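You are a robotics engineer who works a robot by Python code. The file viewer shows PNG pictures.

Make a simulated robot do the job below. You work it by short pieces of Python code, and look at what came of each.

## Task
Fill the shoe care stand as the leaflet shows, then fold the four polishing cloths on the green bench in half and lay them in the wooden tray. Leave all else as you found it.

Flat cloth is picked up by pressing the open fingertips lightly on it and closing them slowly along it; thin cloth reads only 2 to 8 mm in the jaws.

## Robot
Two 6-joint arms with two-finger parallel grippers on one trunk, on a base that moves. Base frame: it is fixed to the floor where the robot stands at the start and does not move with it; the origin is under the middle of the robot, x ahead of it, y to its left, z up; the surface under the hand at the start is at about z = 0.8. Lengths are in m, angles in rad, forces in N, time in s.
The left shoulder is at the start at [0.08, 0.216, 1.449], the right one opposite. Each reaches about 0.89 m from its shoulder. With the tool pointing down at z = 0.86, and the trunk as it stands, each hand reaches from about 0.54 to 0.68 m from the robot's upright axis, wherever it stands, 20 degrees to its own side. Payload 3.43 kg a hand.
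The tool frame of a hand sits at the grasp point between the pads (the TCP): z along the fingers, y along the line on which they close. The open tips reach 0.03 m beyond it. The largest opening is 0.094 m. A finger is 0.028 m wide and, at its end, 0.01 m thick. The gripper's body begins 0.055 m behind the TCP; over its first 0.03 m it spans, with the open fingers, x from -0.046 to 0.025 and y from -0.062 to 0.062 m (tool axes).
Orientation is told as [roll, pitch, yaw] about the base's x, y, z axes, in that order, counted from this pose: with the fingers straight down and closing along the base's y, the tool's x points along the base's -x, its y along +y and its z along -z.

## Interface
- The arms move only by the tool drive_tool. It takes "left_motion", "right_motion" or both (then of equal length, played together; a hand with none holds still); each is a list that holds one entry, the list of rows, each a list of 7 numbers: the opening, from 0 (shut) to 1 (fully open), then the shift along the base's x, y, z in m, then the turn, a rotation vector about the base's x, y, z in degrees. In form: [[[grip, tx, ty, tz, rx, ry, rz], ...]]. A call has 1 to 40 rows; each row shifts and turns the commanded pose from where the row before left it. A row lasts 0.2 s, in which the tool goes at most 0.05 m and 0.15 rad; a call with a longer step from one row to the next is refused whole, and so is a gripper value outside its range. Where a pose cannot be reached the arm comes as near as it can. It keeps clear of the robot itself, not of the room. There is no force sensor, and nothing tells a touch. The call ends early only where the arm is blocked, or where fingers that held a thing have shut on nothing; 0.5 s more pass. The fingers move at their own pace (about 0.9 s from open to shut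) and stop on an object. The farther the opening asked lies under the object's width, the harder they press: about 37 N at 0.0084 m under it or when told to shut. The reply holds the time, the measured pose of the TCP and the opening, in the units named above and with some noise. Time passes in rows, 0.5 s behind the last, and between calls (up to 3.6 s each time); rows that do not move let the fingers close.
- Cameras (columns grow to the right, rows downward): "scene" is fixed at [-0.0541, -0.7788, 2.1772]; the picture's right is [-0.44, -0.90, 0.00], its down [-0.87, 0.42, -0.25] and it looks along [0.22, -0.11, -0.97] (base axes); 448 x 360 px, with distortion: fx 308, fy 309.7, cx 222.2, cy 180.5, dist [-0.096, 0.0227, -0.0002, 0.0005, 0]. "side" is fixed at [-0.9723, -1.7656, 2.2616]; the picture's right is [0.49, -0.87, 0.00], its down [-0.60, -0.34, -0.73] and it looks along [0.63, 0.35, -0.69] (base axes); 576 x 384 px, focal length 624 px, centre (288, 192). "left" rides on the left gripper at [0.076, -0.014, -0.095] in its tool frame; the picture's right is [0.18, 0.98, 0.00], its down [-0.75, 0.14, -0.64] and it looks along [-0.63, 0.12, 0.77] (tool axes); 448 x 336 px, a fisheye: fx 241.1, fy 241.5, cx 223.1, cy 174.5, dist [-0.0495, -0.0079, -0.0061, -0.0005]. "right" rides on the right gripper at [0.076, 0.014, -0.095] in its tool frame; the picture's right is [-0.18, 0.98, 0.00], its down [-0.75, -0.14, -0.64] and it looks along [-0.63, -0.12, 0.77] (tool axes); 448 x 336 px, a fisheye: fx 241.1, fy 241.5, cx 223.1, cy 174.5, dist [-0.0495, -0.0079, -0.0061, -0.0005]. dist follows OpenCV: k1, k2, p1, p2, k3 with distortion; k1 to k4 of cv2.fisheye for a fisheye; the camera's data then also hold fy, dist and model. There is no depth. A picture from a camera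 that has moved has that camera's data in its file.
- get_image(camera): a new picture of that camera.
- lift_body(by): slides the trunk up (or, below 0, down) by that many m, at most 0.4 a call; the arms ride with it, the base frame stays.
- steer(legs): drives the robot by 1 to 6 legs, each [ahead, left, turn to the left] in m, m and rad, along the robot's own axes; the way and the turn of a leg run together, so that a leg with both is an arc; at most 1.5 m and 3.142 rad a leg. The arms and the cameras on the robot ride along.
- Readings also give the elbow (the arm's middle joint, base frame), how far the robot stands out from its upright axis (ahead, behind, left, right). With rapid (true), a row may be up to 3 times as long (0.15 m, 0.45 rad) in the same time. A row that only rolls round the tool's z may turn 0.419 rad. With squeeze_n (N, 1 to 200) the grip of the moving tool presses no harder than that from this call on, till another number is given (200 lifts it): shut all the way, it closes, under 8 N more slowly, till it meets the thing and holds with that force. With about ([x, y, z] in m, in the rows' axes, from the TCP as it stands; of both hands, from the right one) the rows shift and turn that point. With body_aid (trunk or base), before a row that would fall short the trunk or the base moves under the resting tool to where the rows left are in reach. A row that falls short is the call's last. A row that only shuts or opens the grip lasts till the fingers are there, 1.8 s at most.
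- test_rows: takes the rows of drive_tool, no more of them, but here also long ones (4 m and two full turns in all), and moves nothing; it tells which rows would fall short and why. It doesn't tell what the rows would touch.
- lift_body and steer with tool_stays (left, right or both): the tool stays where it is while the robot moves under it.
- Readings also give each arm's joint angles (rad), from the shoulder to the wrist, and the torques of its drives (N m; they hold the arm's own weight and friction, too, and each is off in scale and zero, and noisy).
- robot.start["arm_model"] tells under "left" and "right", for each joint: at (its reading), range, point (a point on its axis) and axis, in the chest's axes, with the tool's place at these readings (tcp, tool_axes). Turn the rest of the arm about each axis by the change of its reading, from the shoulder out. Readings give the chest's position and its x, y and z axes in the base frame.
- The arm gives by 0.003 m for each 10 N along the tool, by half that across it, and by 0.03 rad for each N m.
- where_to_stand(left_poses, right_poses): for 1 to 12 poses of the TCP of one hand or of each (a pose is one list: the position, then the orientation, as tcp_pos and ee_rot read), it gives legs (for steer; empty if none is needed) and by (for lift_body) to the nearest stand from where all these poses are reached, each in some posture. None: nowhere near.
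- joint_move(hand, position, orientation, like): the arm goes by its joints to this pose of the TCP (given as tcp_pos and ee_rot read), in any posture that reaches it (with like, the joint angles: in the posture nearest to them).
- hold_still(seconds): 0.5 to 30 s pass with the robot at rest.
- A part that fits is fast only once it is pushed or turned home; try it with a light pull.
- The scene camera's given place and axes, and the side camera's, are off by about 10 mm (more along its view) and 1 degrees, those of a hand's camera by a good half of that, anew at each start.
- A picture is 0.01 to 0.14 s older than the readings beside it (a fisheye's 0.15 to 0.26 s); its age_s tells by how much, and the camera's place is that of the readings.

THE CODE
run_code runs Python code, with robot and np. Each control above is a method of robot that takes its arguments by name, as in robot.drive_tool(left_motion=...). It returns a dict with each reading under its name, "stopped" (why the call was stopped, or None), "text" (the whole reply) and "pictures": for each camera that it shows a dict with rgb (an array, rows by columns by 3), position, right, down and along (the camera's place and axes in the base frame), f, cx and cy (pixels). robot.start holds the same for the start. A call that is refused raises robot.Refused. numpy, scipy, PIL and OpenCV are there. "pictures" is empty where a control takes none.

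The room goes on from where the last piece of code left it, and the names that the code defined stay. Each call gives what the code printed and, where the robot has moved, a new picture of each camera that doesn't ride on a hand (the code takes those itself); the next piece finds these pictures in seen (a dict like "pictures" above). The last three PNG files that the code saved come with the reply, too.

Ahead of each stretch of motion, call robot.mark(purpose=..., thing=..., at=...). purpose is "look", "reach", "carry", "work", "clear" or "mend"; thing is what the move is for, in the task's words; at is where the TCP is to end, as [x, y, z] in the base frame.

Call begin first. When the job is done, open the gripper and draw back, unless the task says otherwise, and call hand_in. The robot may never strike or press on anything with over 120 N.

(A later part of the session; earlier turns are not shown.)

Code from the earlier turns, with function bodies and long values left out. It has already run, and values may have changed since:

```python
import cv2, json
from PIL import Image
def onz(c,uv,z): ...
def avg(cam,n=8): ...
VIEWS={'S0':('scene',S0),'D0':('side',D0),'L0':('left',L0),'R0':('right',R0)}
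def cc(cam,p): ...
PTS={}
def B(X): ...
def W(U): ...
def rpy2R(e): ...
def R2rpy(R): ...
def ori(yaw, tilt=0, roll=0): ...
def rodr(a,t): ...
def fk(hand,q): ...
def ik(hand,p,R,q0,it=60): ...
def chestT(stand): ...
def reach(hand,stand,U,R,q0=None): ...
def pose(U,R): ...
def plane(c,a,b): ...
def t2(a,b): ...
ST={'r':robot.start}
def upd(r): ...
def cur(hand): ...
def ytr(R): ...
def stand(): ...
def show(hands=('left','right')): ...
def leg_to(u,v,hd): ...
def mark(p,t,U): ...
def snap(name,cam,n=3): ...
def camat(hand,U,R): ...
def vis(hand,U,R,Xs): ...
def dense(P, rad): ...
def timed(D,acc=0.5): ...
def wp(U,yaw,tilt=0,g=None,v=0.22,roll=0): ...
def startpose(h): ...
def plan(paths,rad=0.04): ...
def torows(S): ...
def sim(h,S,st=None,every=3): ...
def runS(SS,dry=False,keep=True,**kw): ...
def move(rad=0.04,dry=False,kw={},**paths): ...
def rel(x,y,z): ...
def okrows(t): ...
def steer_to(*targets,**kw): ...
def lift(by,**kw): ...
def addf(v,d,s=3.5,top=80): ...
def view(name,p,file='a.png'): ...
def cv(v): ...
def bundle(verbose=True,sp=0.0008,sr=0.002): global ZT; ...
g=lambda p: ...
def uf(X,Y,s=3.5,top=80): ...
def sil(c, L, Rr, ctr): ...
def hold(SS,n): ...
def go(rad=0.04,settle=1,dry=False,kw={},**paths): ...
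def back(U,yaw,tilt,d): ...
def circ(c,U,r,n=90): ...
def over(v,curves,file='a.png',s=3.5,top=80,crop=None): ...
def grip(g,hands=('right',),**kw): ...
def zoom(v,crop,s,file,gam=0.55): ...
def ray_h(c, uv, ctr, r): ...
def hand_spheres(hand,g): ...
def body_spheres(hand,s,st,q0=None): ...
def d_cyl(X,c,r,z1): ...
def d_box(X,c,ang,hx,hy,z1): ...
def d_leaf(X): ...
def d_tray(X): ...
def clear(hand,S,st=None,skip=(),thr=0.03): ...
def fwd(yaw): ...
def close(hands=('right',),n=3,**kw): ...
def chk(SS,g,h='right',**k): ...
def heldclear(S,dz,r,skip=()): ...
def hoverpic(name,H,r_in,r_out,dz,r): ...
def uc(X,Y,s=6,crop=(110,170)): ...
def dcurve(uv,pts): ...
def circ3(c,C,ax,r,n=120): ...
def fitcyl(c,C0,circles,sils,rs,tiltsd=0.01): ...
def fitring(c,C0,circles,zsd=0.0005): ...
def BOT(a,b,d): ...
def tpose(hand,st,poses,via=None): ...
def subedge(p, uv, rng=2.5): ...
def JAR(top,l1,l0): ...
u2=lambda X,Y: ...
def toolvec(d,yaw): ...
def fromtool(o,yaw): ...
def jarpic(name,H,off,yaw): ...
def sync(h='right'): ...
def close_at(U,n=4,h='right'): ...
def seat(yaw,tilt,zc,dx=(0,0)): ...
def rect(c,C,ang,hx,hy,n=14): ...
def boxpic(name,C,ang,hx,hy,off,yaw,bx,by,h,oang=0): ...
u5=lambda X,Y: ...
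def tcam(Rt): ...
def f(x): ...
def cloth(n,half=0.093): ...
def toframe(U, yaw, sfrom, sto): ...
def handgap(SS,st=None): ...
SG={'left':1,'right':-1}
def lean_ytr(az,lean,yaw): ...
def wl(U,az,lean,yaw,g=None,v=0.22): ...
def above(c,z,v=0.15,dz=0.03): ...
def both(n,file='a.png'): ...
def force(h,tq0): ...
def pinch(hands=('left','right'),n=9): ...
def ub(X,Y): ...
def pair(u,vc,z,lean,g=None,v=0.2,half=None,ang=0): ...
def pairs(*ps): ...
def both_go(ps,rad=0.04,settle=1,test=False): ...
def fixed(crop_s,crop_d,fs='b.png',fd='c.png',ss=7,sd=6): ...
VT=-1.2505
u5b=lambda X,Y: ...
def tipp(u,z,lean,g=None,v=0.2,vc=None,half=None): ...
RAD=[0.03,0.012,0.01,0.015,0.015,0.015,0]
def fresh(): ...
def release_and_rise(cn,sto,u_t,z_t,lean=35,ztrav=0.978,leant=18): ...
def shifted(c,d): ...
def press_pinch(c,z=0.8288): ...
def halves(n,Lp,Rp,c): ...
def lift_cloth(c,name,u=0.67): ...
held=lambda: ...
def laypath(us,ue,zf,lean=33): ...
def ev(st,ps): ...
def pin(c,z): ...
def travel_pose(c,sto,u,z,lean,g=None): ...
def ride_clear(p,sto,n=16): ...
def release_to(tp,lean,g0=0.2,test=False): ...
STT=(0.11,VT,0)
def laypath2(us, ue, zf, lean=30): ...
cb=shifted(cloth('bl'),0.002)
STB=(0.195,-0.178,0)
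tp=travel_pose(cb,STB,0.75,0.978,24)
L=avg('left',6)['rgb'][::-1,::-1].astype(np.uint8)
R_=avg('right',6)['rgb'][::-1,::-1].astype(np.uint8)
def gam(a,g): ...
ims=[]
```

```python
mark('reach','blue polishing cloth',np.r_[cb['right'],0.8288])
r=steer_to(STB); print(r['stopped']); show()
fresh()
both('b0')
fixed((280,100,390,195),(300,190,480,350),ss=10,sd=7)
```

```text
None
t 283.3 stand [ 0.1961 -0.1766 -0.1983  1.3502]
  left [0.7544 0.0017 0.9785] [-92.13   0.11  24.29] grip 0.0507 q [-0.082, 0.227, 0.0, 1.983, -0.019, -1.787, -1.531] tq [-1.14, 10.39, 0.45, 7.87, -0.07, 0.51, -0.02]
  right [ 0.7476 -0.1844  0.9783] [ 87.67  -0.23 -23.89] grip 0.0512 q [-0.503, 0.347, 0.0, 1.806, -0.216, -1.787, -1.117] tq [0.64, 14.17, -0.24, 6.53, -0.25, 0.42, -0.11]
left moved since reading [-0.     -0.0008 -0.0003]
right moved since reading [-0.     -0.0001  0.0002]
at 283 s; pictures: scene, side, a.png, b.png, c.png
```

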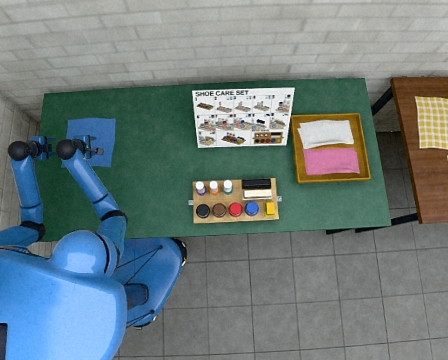

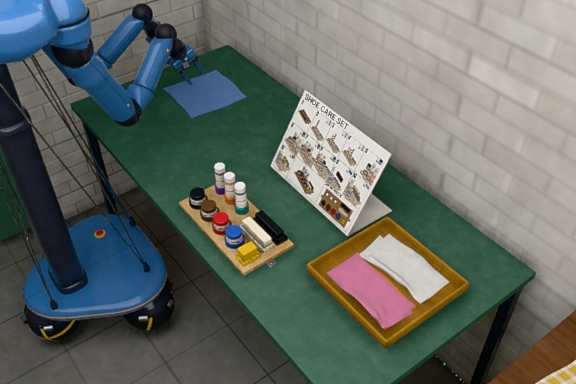

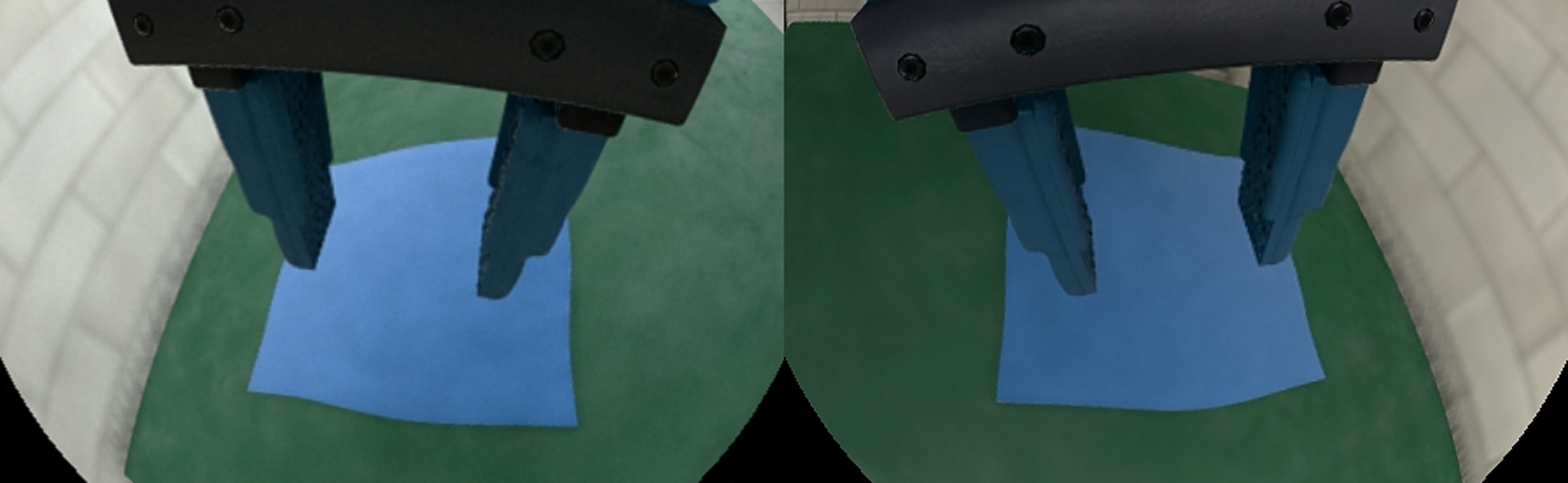

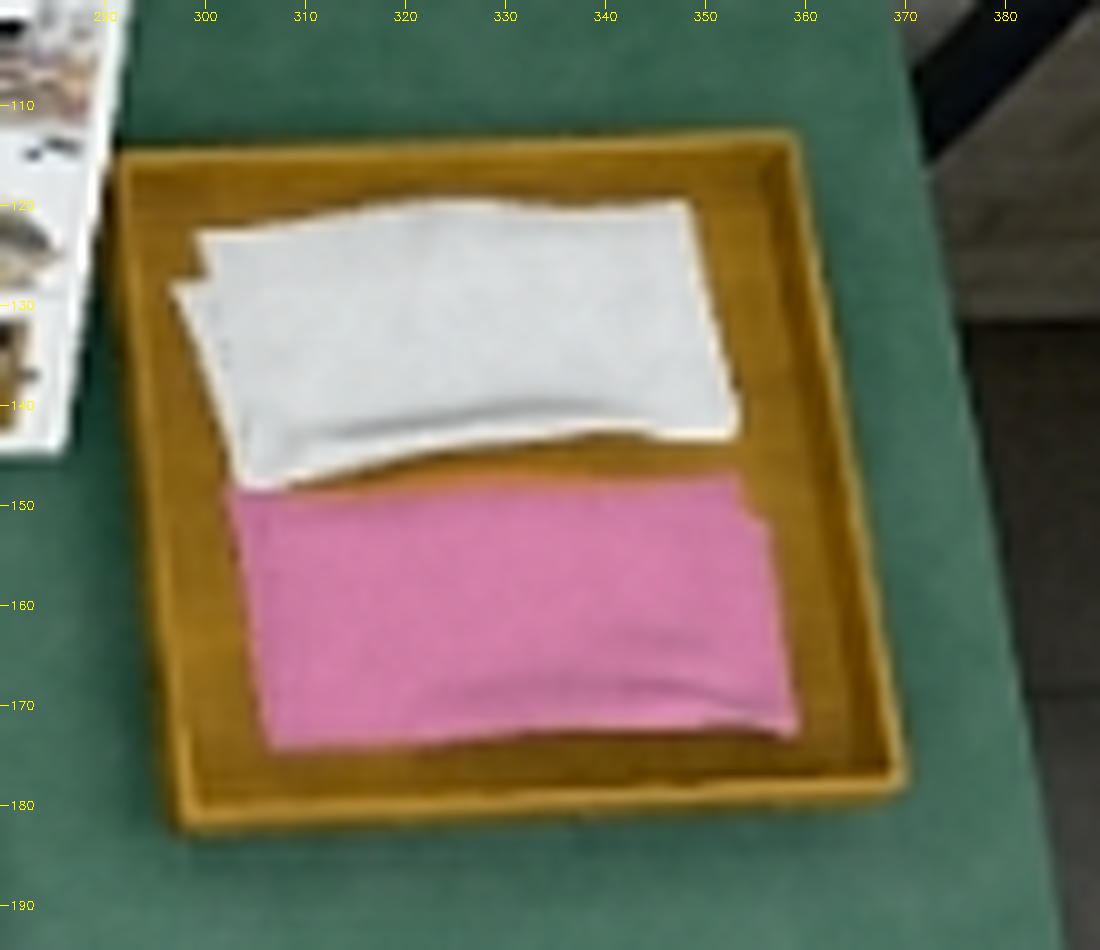

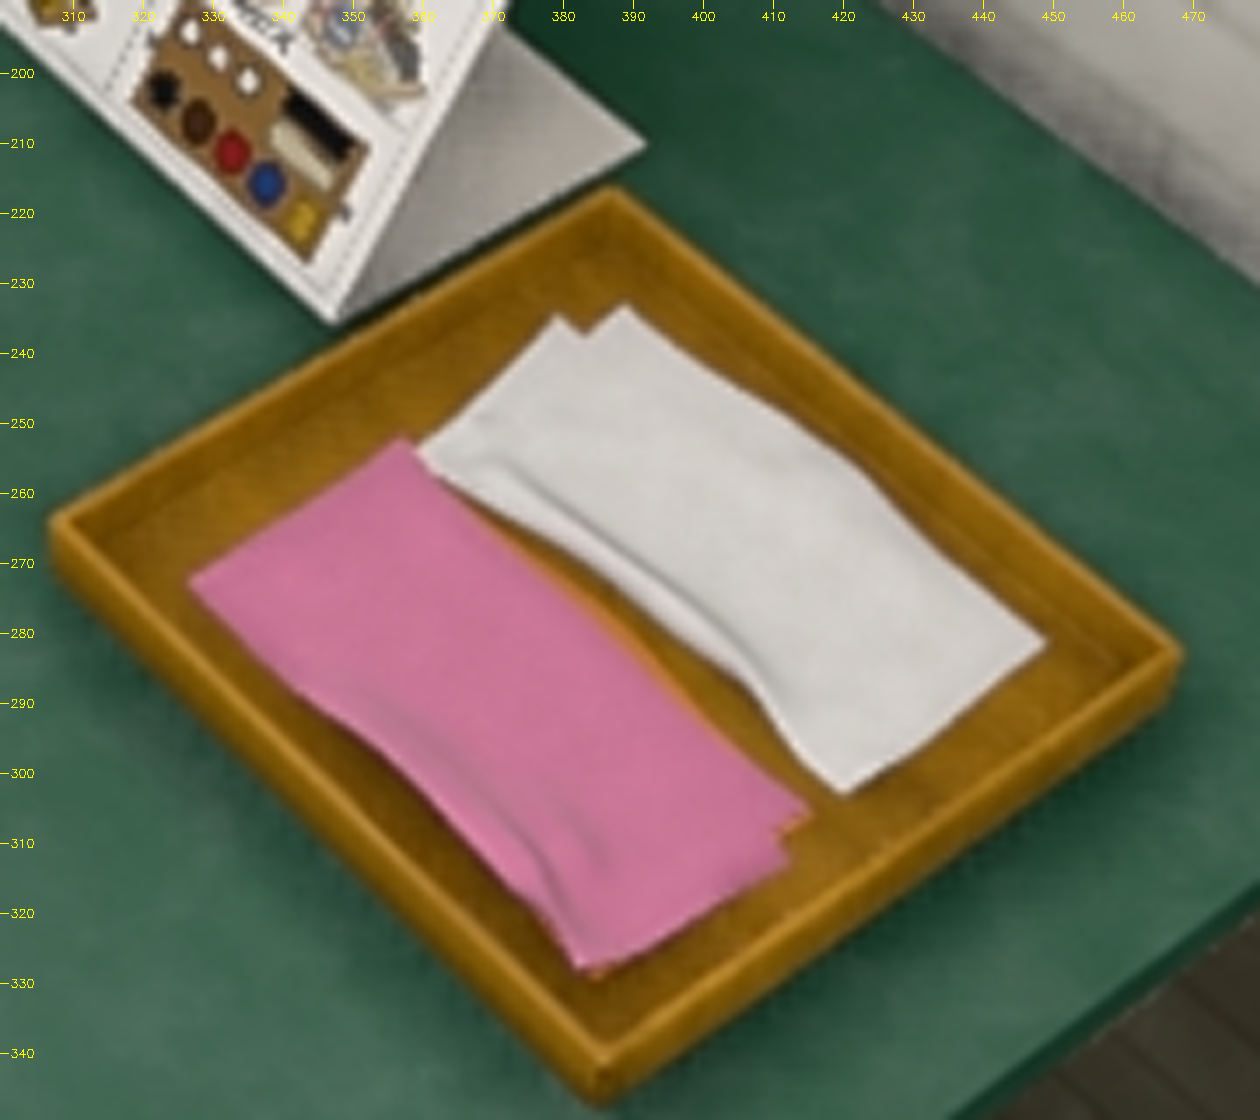

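```python
XL=B(onz(cv('Lb0'),[ub(*p) for p in [(247,390),(578,427),(400,420)]],0.801)); XR=B(onz(cv('Rb0'),[ub(*p) for p in [(996,402),(1326,378),(1180,410)]],0.801))
print(XL.round(4),XR.round(4)); print('mids',XL[:2].mean(0).round(4),XR[:2].mean(0).round(4))
for k in ['FL','NL','NR','FR']: print(k,B(PTS['t_bl'+k]).round(4))
print(cb)
A=above(cb,0.838)
SS=hold(plan(A,0.02),0)
for h in SS: clear(h,SS[h],thr=0.05)
handgap(SS)
```

```text
[[0.9648 0.0306 0.801 ]
 [0.7127 0.0439 0.801 ]
 [0.8256 0.0368 0.801 ]] [[ 0.7033 -0.2078  0.801 ]
 [ 0.9569 -0.2202  0.801 ]
 [ 0.8205 -0.2195  0.801 ]]
mids [0.8388 0.0372 0.801 ] [ 0.8301 -0.214   0.801 ]
FL [0.9645 0.0271 0.8004]
NL [0.7121 0.0399 0.8002]
NR [ 0.7028 -0.2089  0.7997]
FR [ 0.9565 -0.2209  0.8003]
{'left': array([0.8392, 0.0022]), 'right': array([ 0.8327, -0.1837]), 'yaw': {'left': np.float64(-91.99950472791099), 'right': np.float64(88.00049527208901)}, 'C': array([ 0.836 , -0.0908])}
rows 7 ik err 0.0000 joint margin 0.22 {'bench': (0.007, 7, 'finger')}
rows 7 ik err 0.0000 joint margin 0.22 {'bench': (0.007, 7, 'finger')}
gap between arms 0.085
at 283 s; pictures: none, as the robot has not moved
```

```python
for k in ('left','right','C'): cb[k]=cb[k]+[0,0.0015]
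go(**above(cb,0.838),rad=0.02,settle=0)
both('b1')
```

```text
t 285.2 stand [ 0.1969 -0.1776 -0.1983  1.3502]
  left [0.8394 0.0041 0.8378] [-92.24  -0.     0.29] grip 0.0507 q [-0.056, 0.634, 0.0, 0.939, 0.0, -1.566, -1.55] tq [-0.9, 15.99, 0.69, 8.71, -0.05, -0.09, -0.01]
  right [ 0.8325 -0.1828  0.8376] [87.78 -0.23  0.11] grip 0.0512 q [-0.367, 0.806, 0.0, 0.62, -0.003, -1.428, -1.169] tq [0.22, 20.41, -0.24, 6.59, -0.09, -0.15, -0.07]
at 285 s; pictures: scene, side, a.png
```

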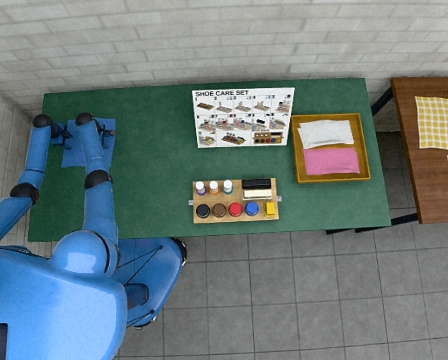

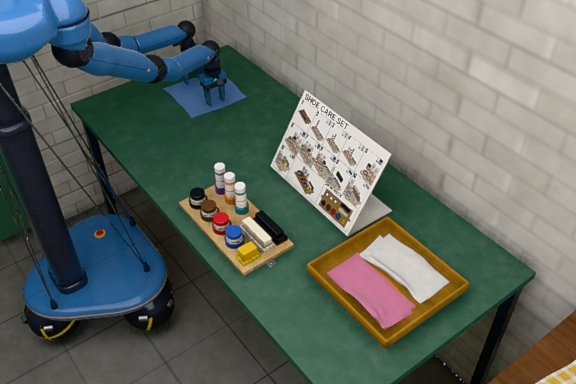

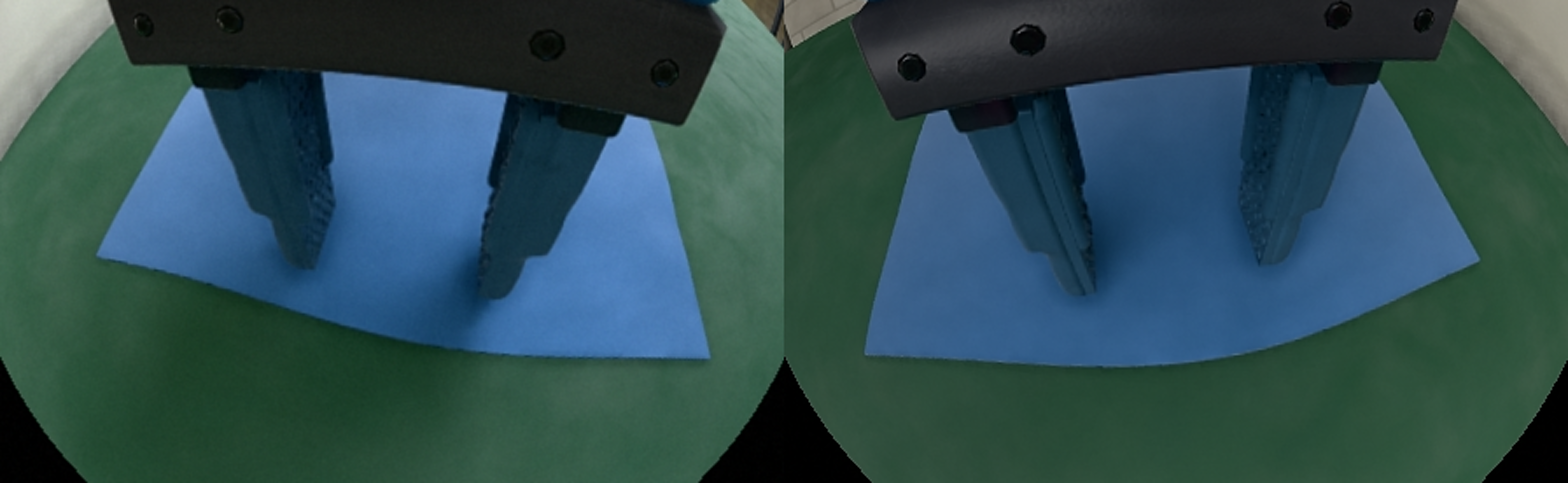

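```python
halves('b1',[(97,256),(710,358)],[(864,354),(1480,260)],cb)
TQ0={h:np.array(ST['r'][h+'_joint torques']) for h in SG}
mark('work','blue polishing cloth',np.r_[cb['right'],0.8288])
press_pinch(cb)
both('b2'); print(held())
```

```text
Lb1 along [ 0.1236 -0.1258] across [0.03   0.0332]
Rb1 along [-0.1268  0.1242] across [-0.0308 -0.0341]
t 291.2 stand [ 0.195  -0.178  -0.1983  1.3502]
  left [0.8393 0.0027 0.8317] [-92.13  -0.11   0.52] grip 0.0023 q [-0.059, 0.641, 0.0, 0.904, -0.002, -1.536, -1.545] tq [-0.32, 14.42, 0.56, 6.62, -0.3, -0.11, 0.0]
  right [ 0.8332 -0.1817  0.8317] [88.07 -0.29 -0.23] grip 0.0023 q [-0.368, 0.833, 0.0, 0.543, -0.005, -1.377, -1.171] tq [0.47, 17.71, -0.25, 4.64, -0.06, 0.23, -0.14]
{'left': 3.7, 'right': 4.9}
True
at 291 s; pictures: scene, side, a.png
```

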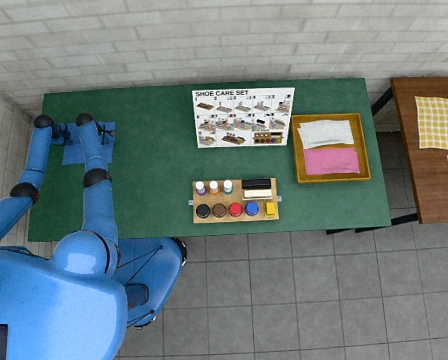

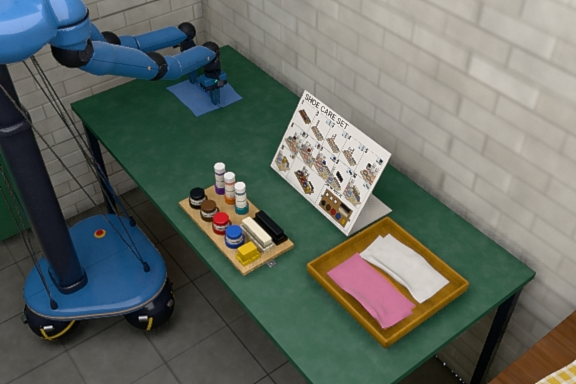

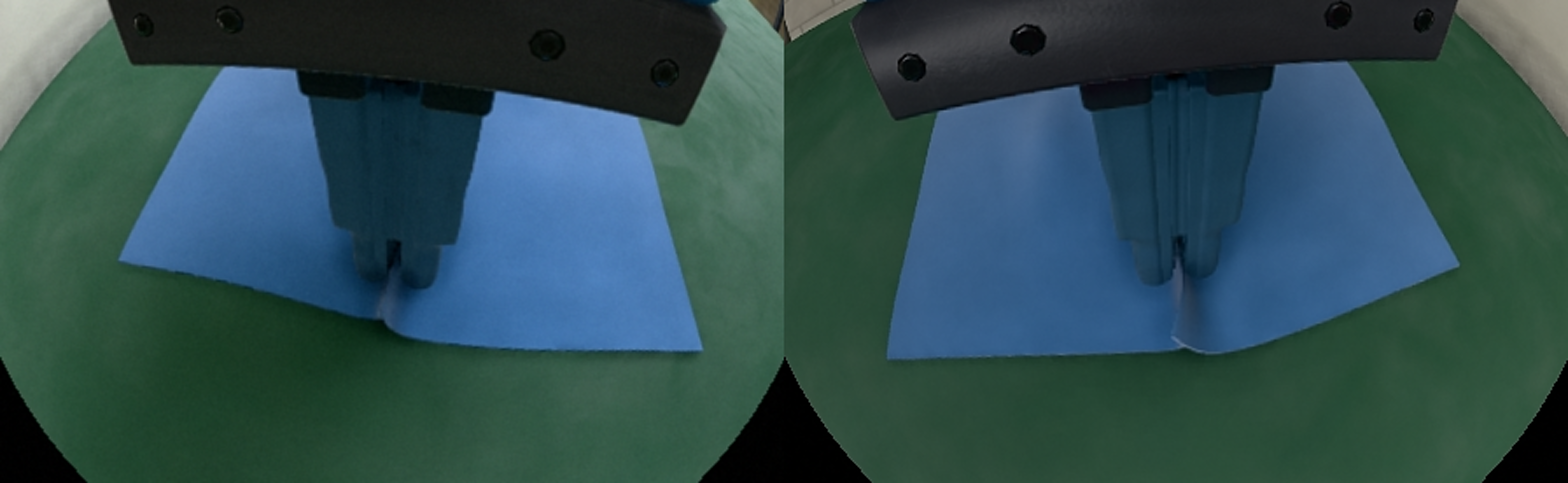

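```python
halves('b2',[(119,260),(703,351)],[(887,359),(1460,265)],cb)
lift_cloth(cb,'blue polishing cloth',u=0.74)
print(held())
both('b3')
fixed(None,(130,30,290,170),sd=7)
ride_clear(pair(0.74,stand()[1],0.988,25,g=0),STT)
```

```text
Lb2 along [ 0.1042 -0.1162] across [0.0301 0.0317]
Rb2 along [-0.1083  0.1058] across [-0.0346 -0.0338]
t 294.6 stand [ 0.1972 -0.1775 -0.193   1.3501]
  left [ 0.7406 -0.0854  0.9881] [-89.84   0.11  25.1 ] grip 0.0023 q [-0.312, 0.243, 0.0, 1.993, -0.136, -1.815, -1.312] tq [-0.55, 11.25, 0.51, 7.49, -0.13, 0.37, -0.04]
  right [ 0.7402 -0.2705  0.988 ] [ 89.79  -0.29 -24.92] grip 0.0023 q [-0.321, 0.248, 0.0, 1.988, -0.141, -1.819, -1.314] tq [0.31, 12.18, -0.27, 6.33, -0.34, 0.39, -0.09]
True
left {'pu': 0.098, 'or': 0.097, 'te': 0.096}
right {'jk': 0.097}
at 296 s; pictures: scene, side, a.png, c.png
```

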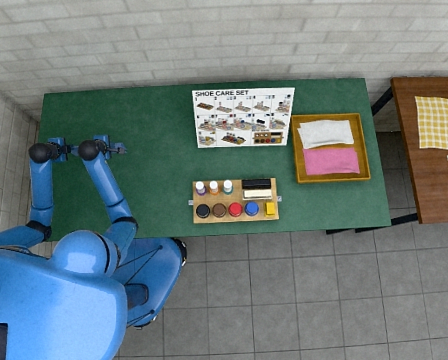

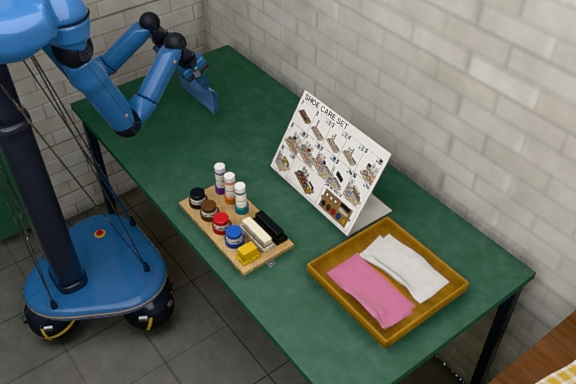

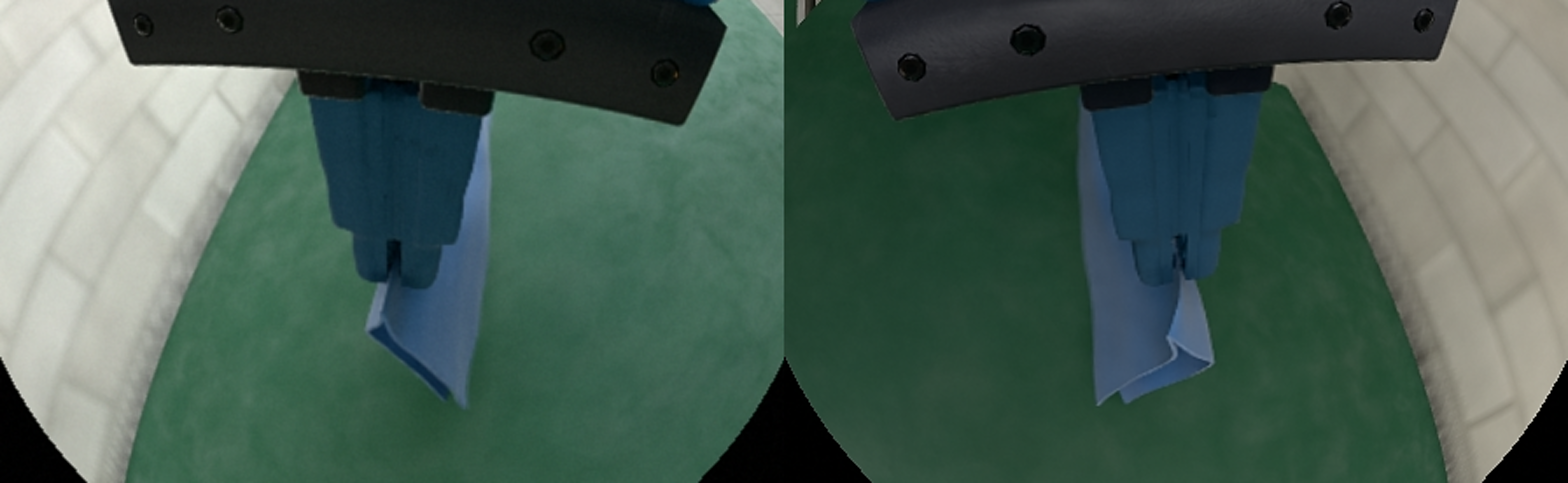

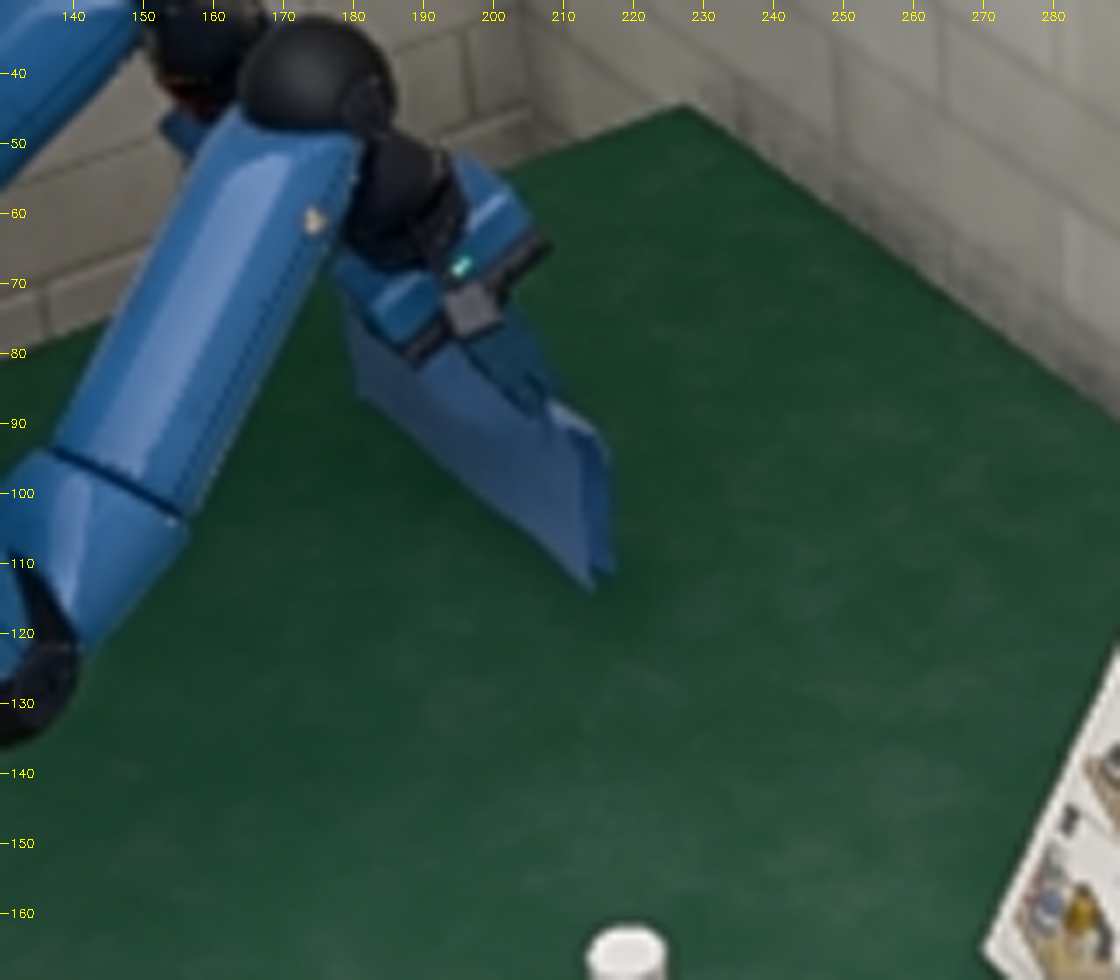

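```python
mark('carry','blue polishing cloth',[0.738,VT-0.093,0.853])
r=steer_to(STT); print(r['stopped']); show(); fresh(); print(held())
both('b4')
fixed((280,100,390,195),(300,190,480,350),ss=10,sd=7)
```

```text
None
t 301.8 stand [ 0.1068 -1.2494 -0.1983  1.3502]
  left [ 0.6507 -1.1568  0.9887] [-89.84  -0.    25.1 ] grip 0.0023 q [-0.312, 0.243, 0.0, 1.993, -0.136, -1.815, -1.312] tq [-0.53, 10.29, 0.55, 7.82, -0.24, 0.47, -0.02]
  right [ 0.6502 -1.342   0.9882] [ 89.79  -0.17 -24.92] grip 0.0023 q [-0.321, 0.248, 0.0, 1.986, -0.141, -1.819, -1.314] tq [0.53, 12.59, -0.26, 6.31, -0.26, 0.48, -0.11]
left moved since reading [-0.0002 -0.0006 -0.0002]
right moved since reading [-0.0001  0.0006  0.0002]
True
at 303 s; pictures: scene, side, a.png, b.png, c.png
```

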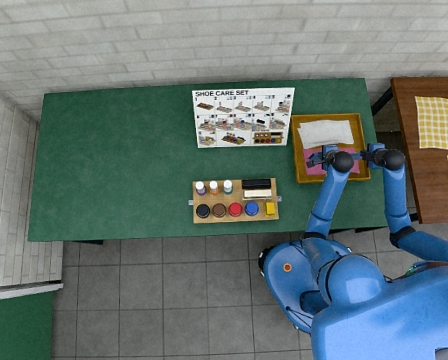

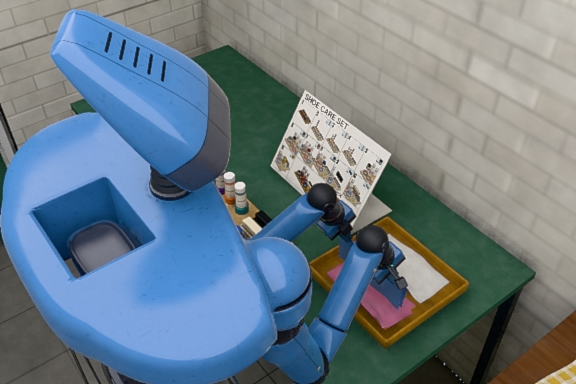

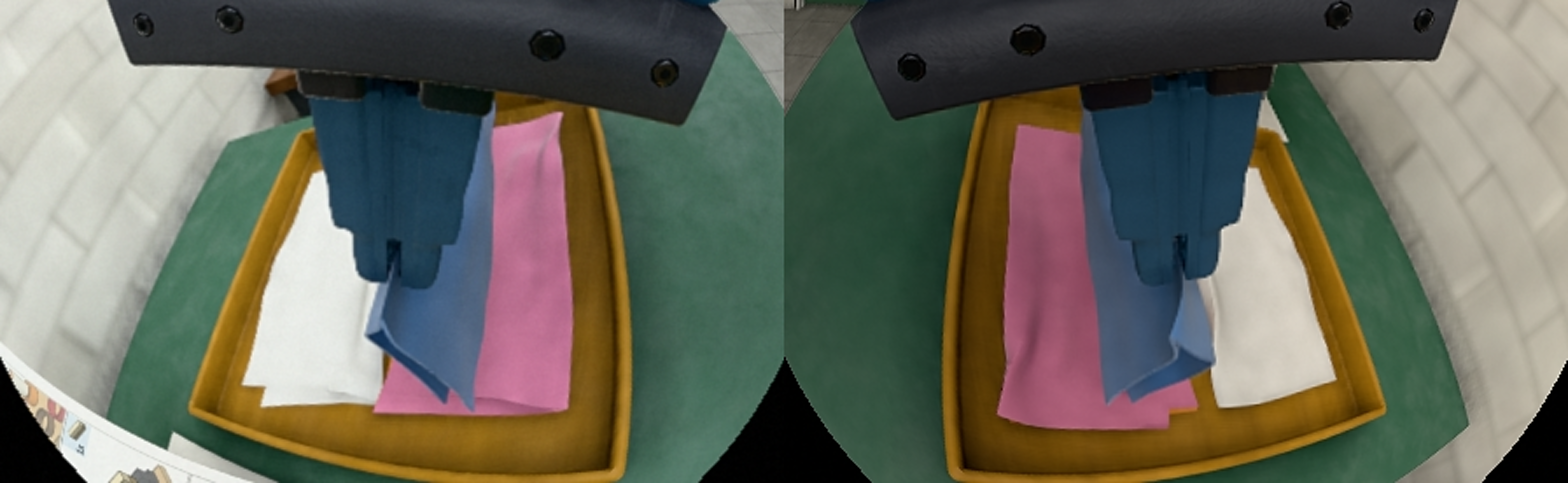

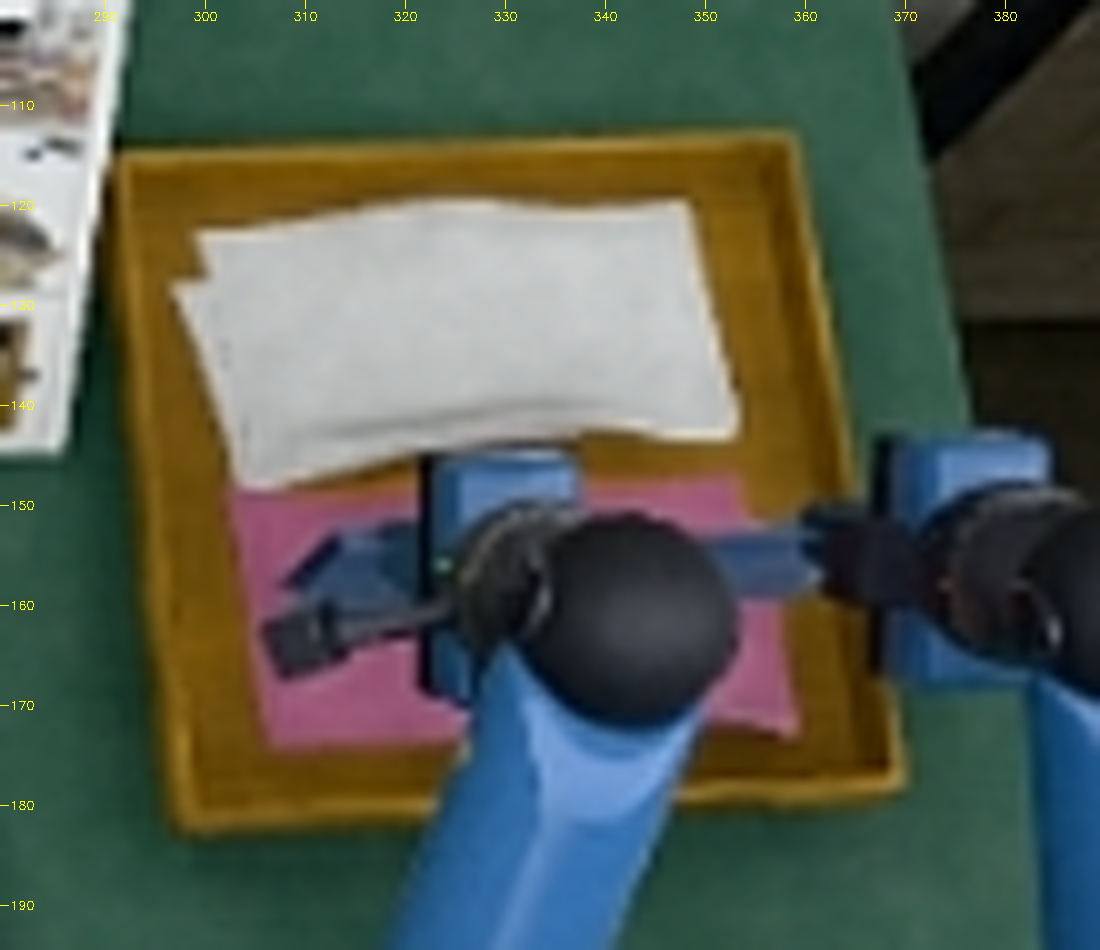

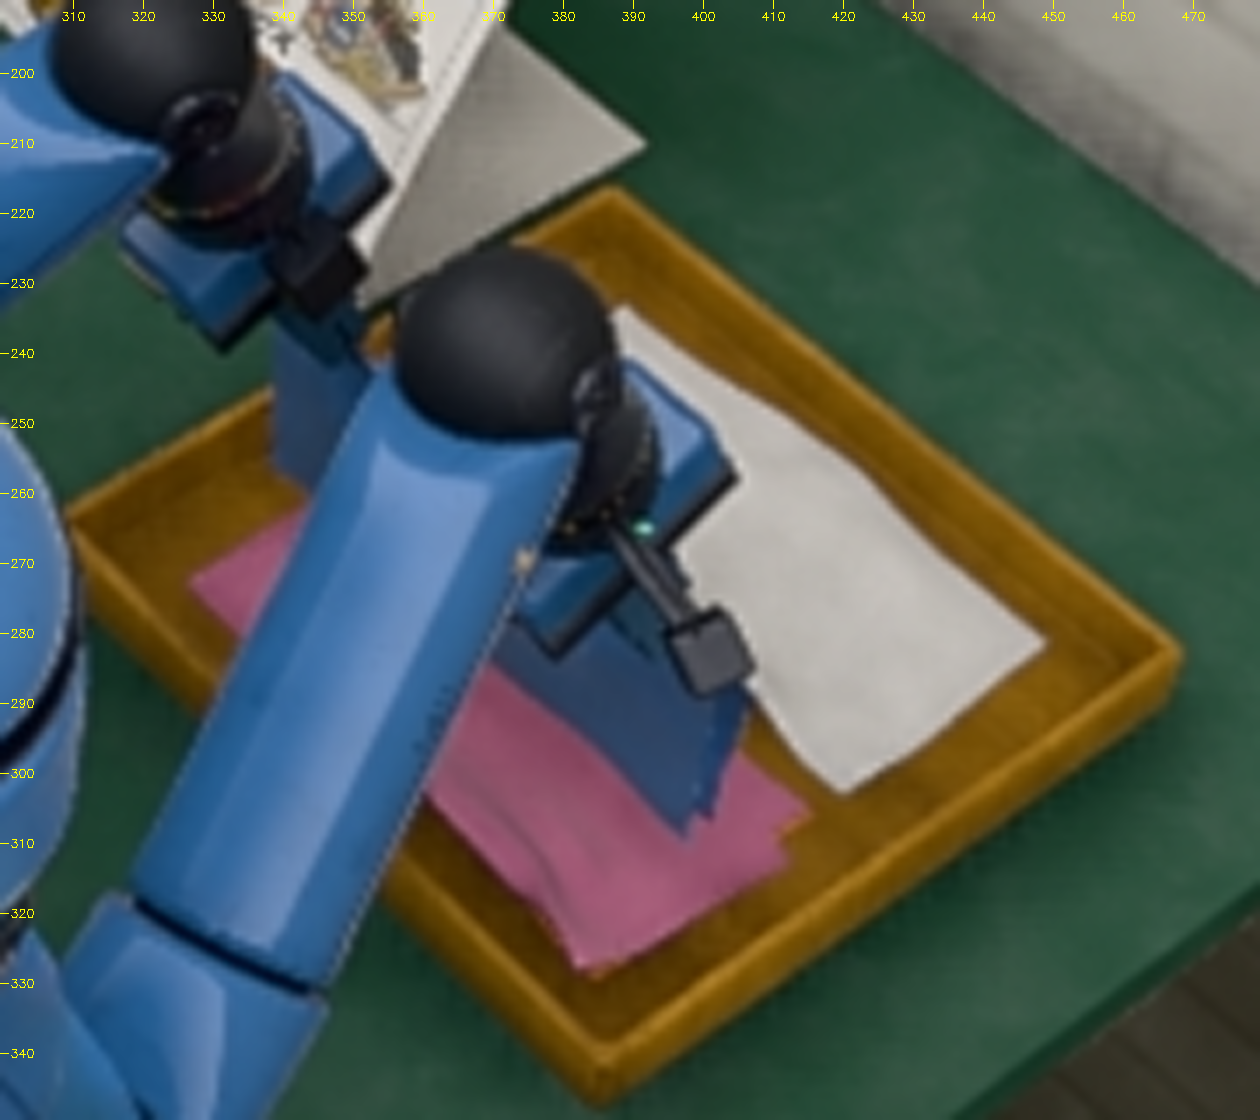

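```python
def dd(v,pts,z,raw=False):
    X=B(onz(cv(v),pts if raw else [ub(*p) for p in pts],z)); print(v,X[:,:2].round(3).tolist(),'gap %.3f'%np.linalg.norm(X[0]-X[1]))
print('white left')
dd('Lo_rel',[(201,376),(219,400)],0.808); dd('Lb4',[(243,385),(261,406)],0.808); dd('Lp_rel',[(266,306),(285,323)],0.808)
dd('Sx',[(298.9,122.6),(296.4,127.7)],0.808,True); dd('Dx',[(388.8,232.7),(379.3,234.2)],0.808,True)
print('pink right')
dd('Rb4',[(1168,428),(1197,408)],0.812); dd('Dx',[(412.5,312.5),(415.3,305)],0.812,True)
ps=laypath(0.884,0.754,0.813,35)
both_go(ps,RAD,test=True)
```

```text
white left
Lo_rel [[0.875, -1.122], [0.848, -1.108]] gap 0.031
Lb4 [[0.875, -1.122], [0.847, -1.108]] gap 0.031
Lp_rel [[0.876, -1.124], [0.849, -1.109]] gap 0.031
Sx [[0.879, -1.124], [0.853, -1.109]] gap 0.030
Dx [[0.881, -1.124], [0.853, -1.11]] gap 0.031
pink right
Rb4 [[0.717, -1.385], [0.74, -1.373]] gap 0.026
Dx [[0.718, -1.386], [0.743, -1.373]] gap 0.028
rows 26 ik err 0.0000 joint margin 0.19 {'bench': (0.021, 26, 'finger')}
rows 26 ik err 0.0000 joint margin 0.19 {'bench': (0.021, 26, 'finger')}
gap between arms 0.083
every row is in reach
at 303 s; pictures: scene, side
```

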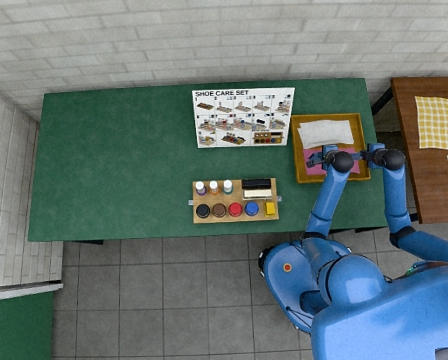

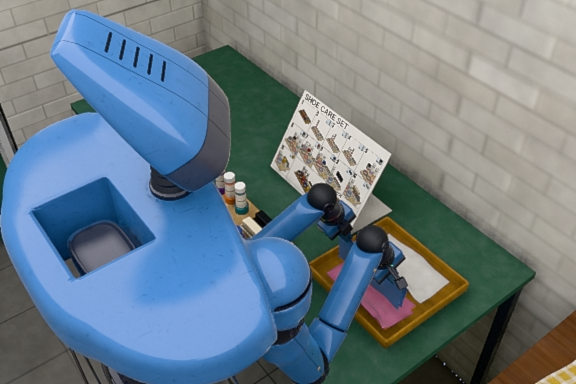

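```python
zf=0.814; ue=0.637; us=0.785; ln=30
ps=[tipp(us-0.025,0.960,ln,v=0.16),tipp(us+0.008,zf+0.135,ln,v=0.08),tipp(us,zf+0.113,ln,v=0.06),tipp(ue+0.108,zf+0.094,ln,v=0.07),
    tipp(ue+0.066,zf+0.067,ln,v=0.07),tipp(ue+0.031,zf+0.037,ln,v=0.07),tipp(ue,zf+0.016,ln,v=0.05)]
both_go(ps,RAD,test=True)
mark('carry','blue polishing cloth',ps[-1]['right'][:3])
both_go(ps,RAD,settle=1); print(held())
both('b5')
fixed((280,100,390,195),(300,190,480,350),ss=10,sd=7)
```

```text
rows 23 ik err 0.0000 joint margin 0.19 {'tray': (0.023, 23, 'finger'), 'bench': (0.026, 22, 'finger')}
rows 23 ik err 0.0000 joint margin 0.19 {'tray': (0.023, 23, 'finger'), 'bench': (0.026, 22, 'finger')}
gap between arms 0.083
every row is in reach
t 307.6 stand [ 0.1066 -1.2477 -0.1983  1.3502]
  left [ 0.6225 -1.1563  0.8567] [-90.12   0.11  30.08] grip 0.0023 q [-0.353, 0.002, 0.0, 1.829, -0.178, -1.335, -1.218] tq [-0.15, 8.02, 0.61, 9.19, -0.5, 0.32, -0.08]
  right [ 0.6217 -1.3429  0.8561] [ 89.84   0.11 -30.02] grip 0.0023 q [-0.351, 0.002, 0.0, 1.827, -0.176, -1.337, -1.223] tq [1.79, 8.77, -0.21, 7.16, -0.61, 0.46, -0.15]
True
at 308 s; pictures: scene, side, a.png, b.png, c.png
```

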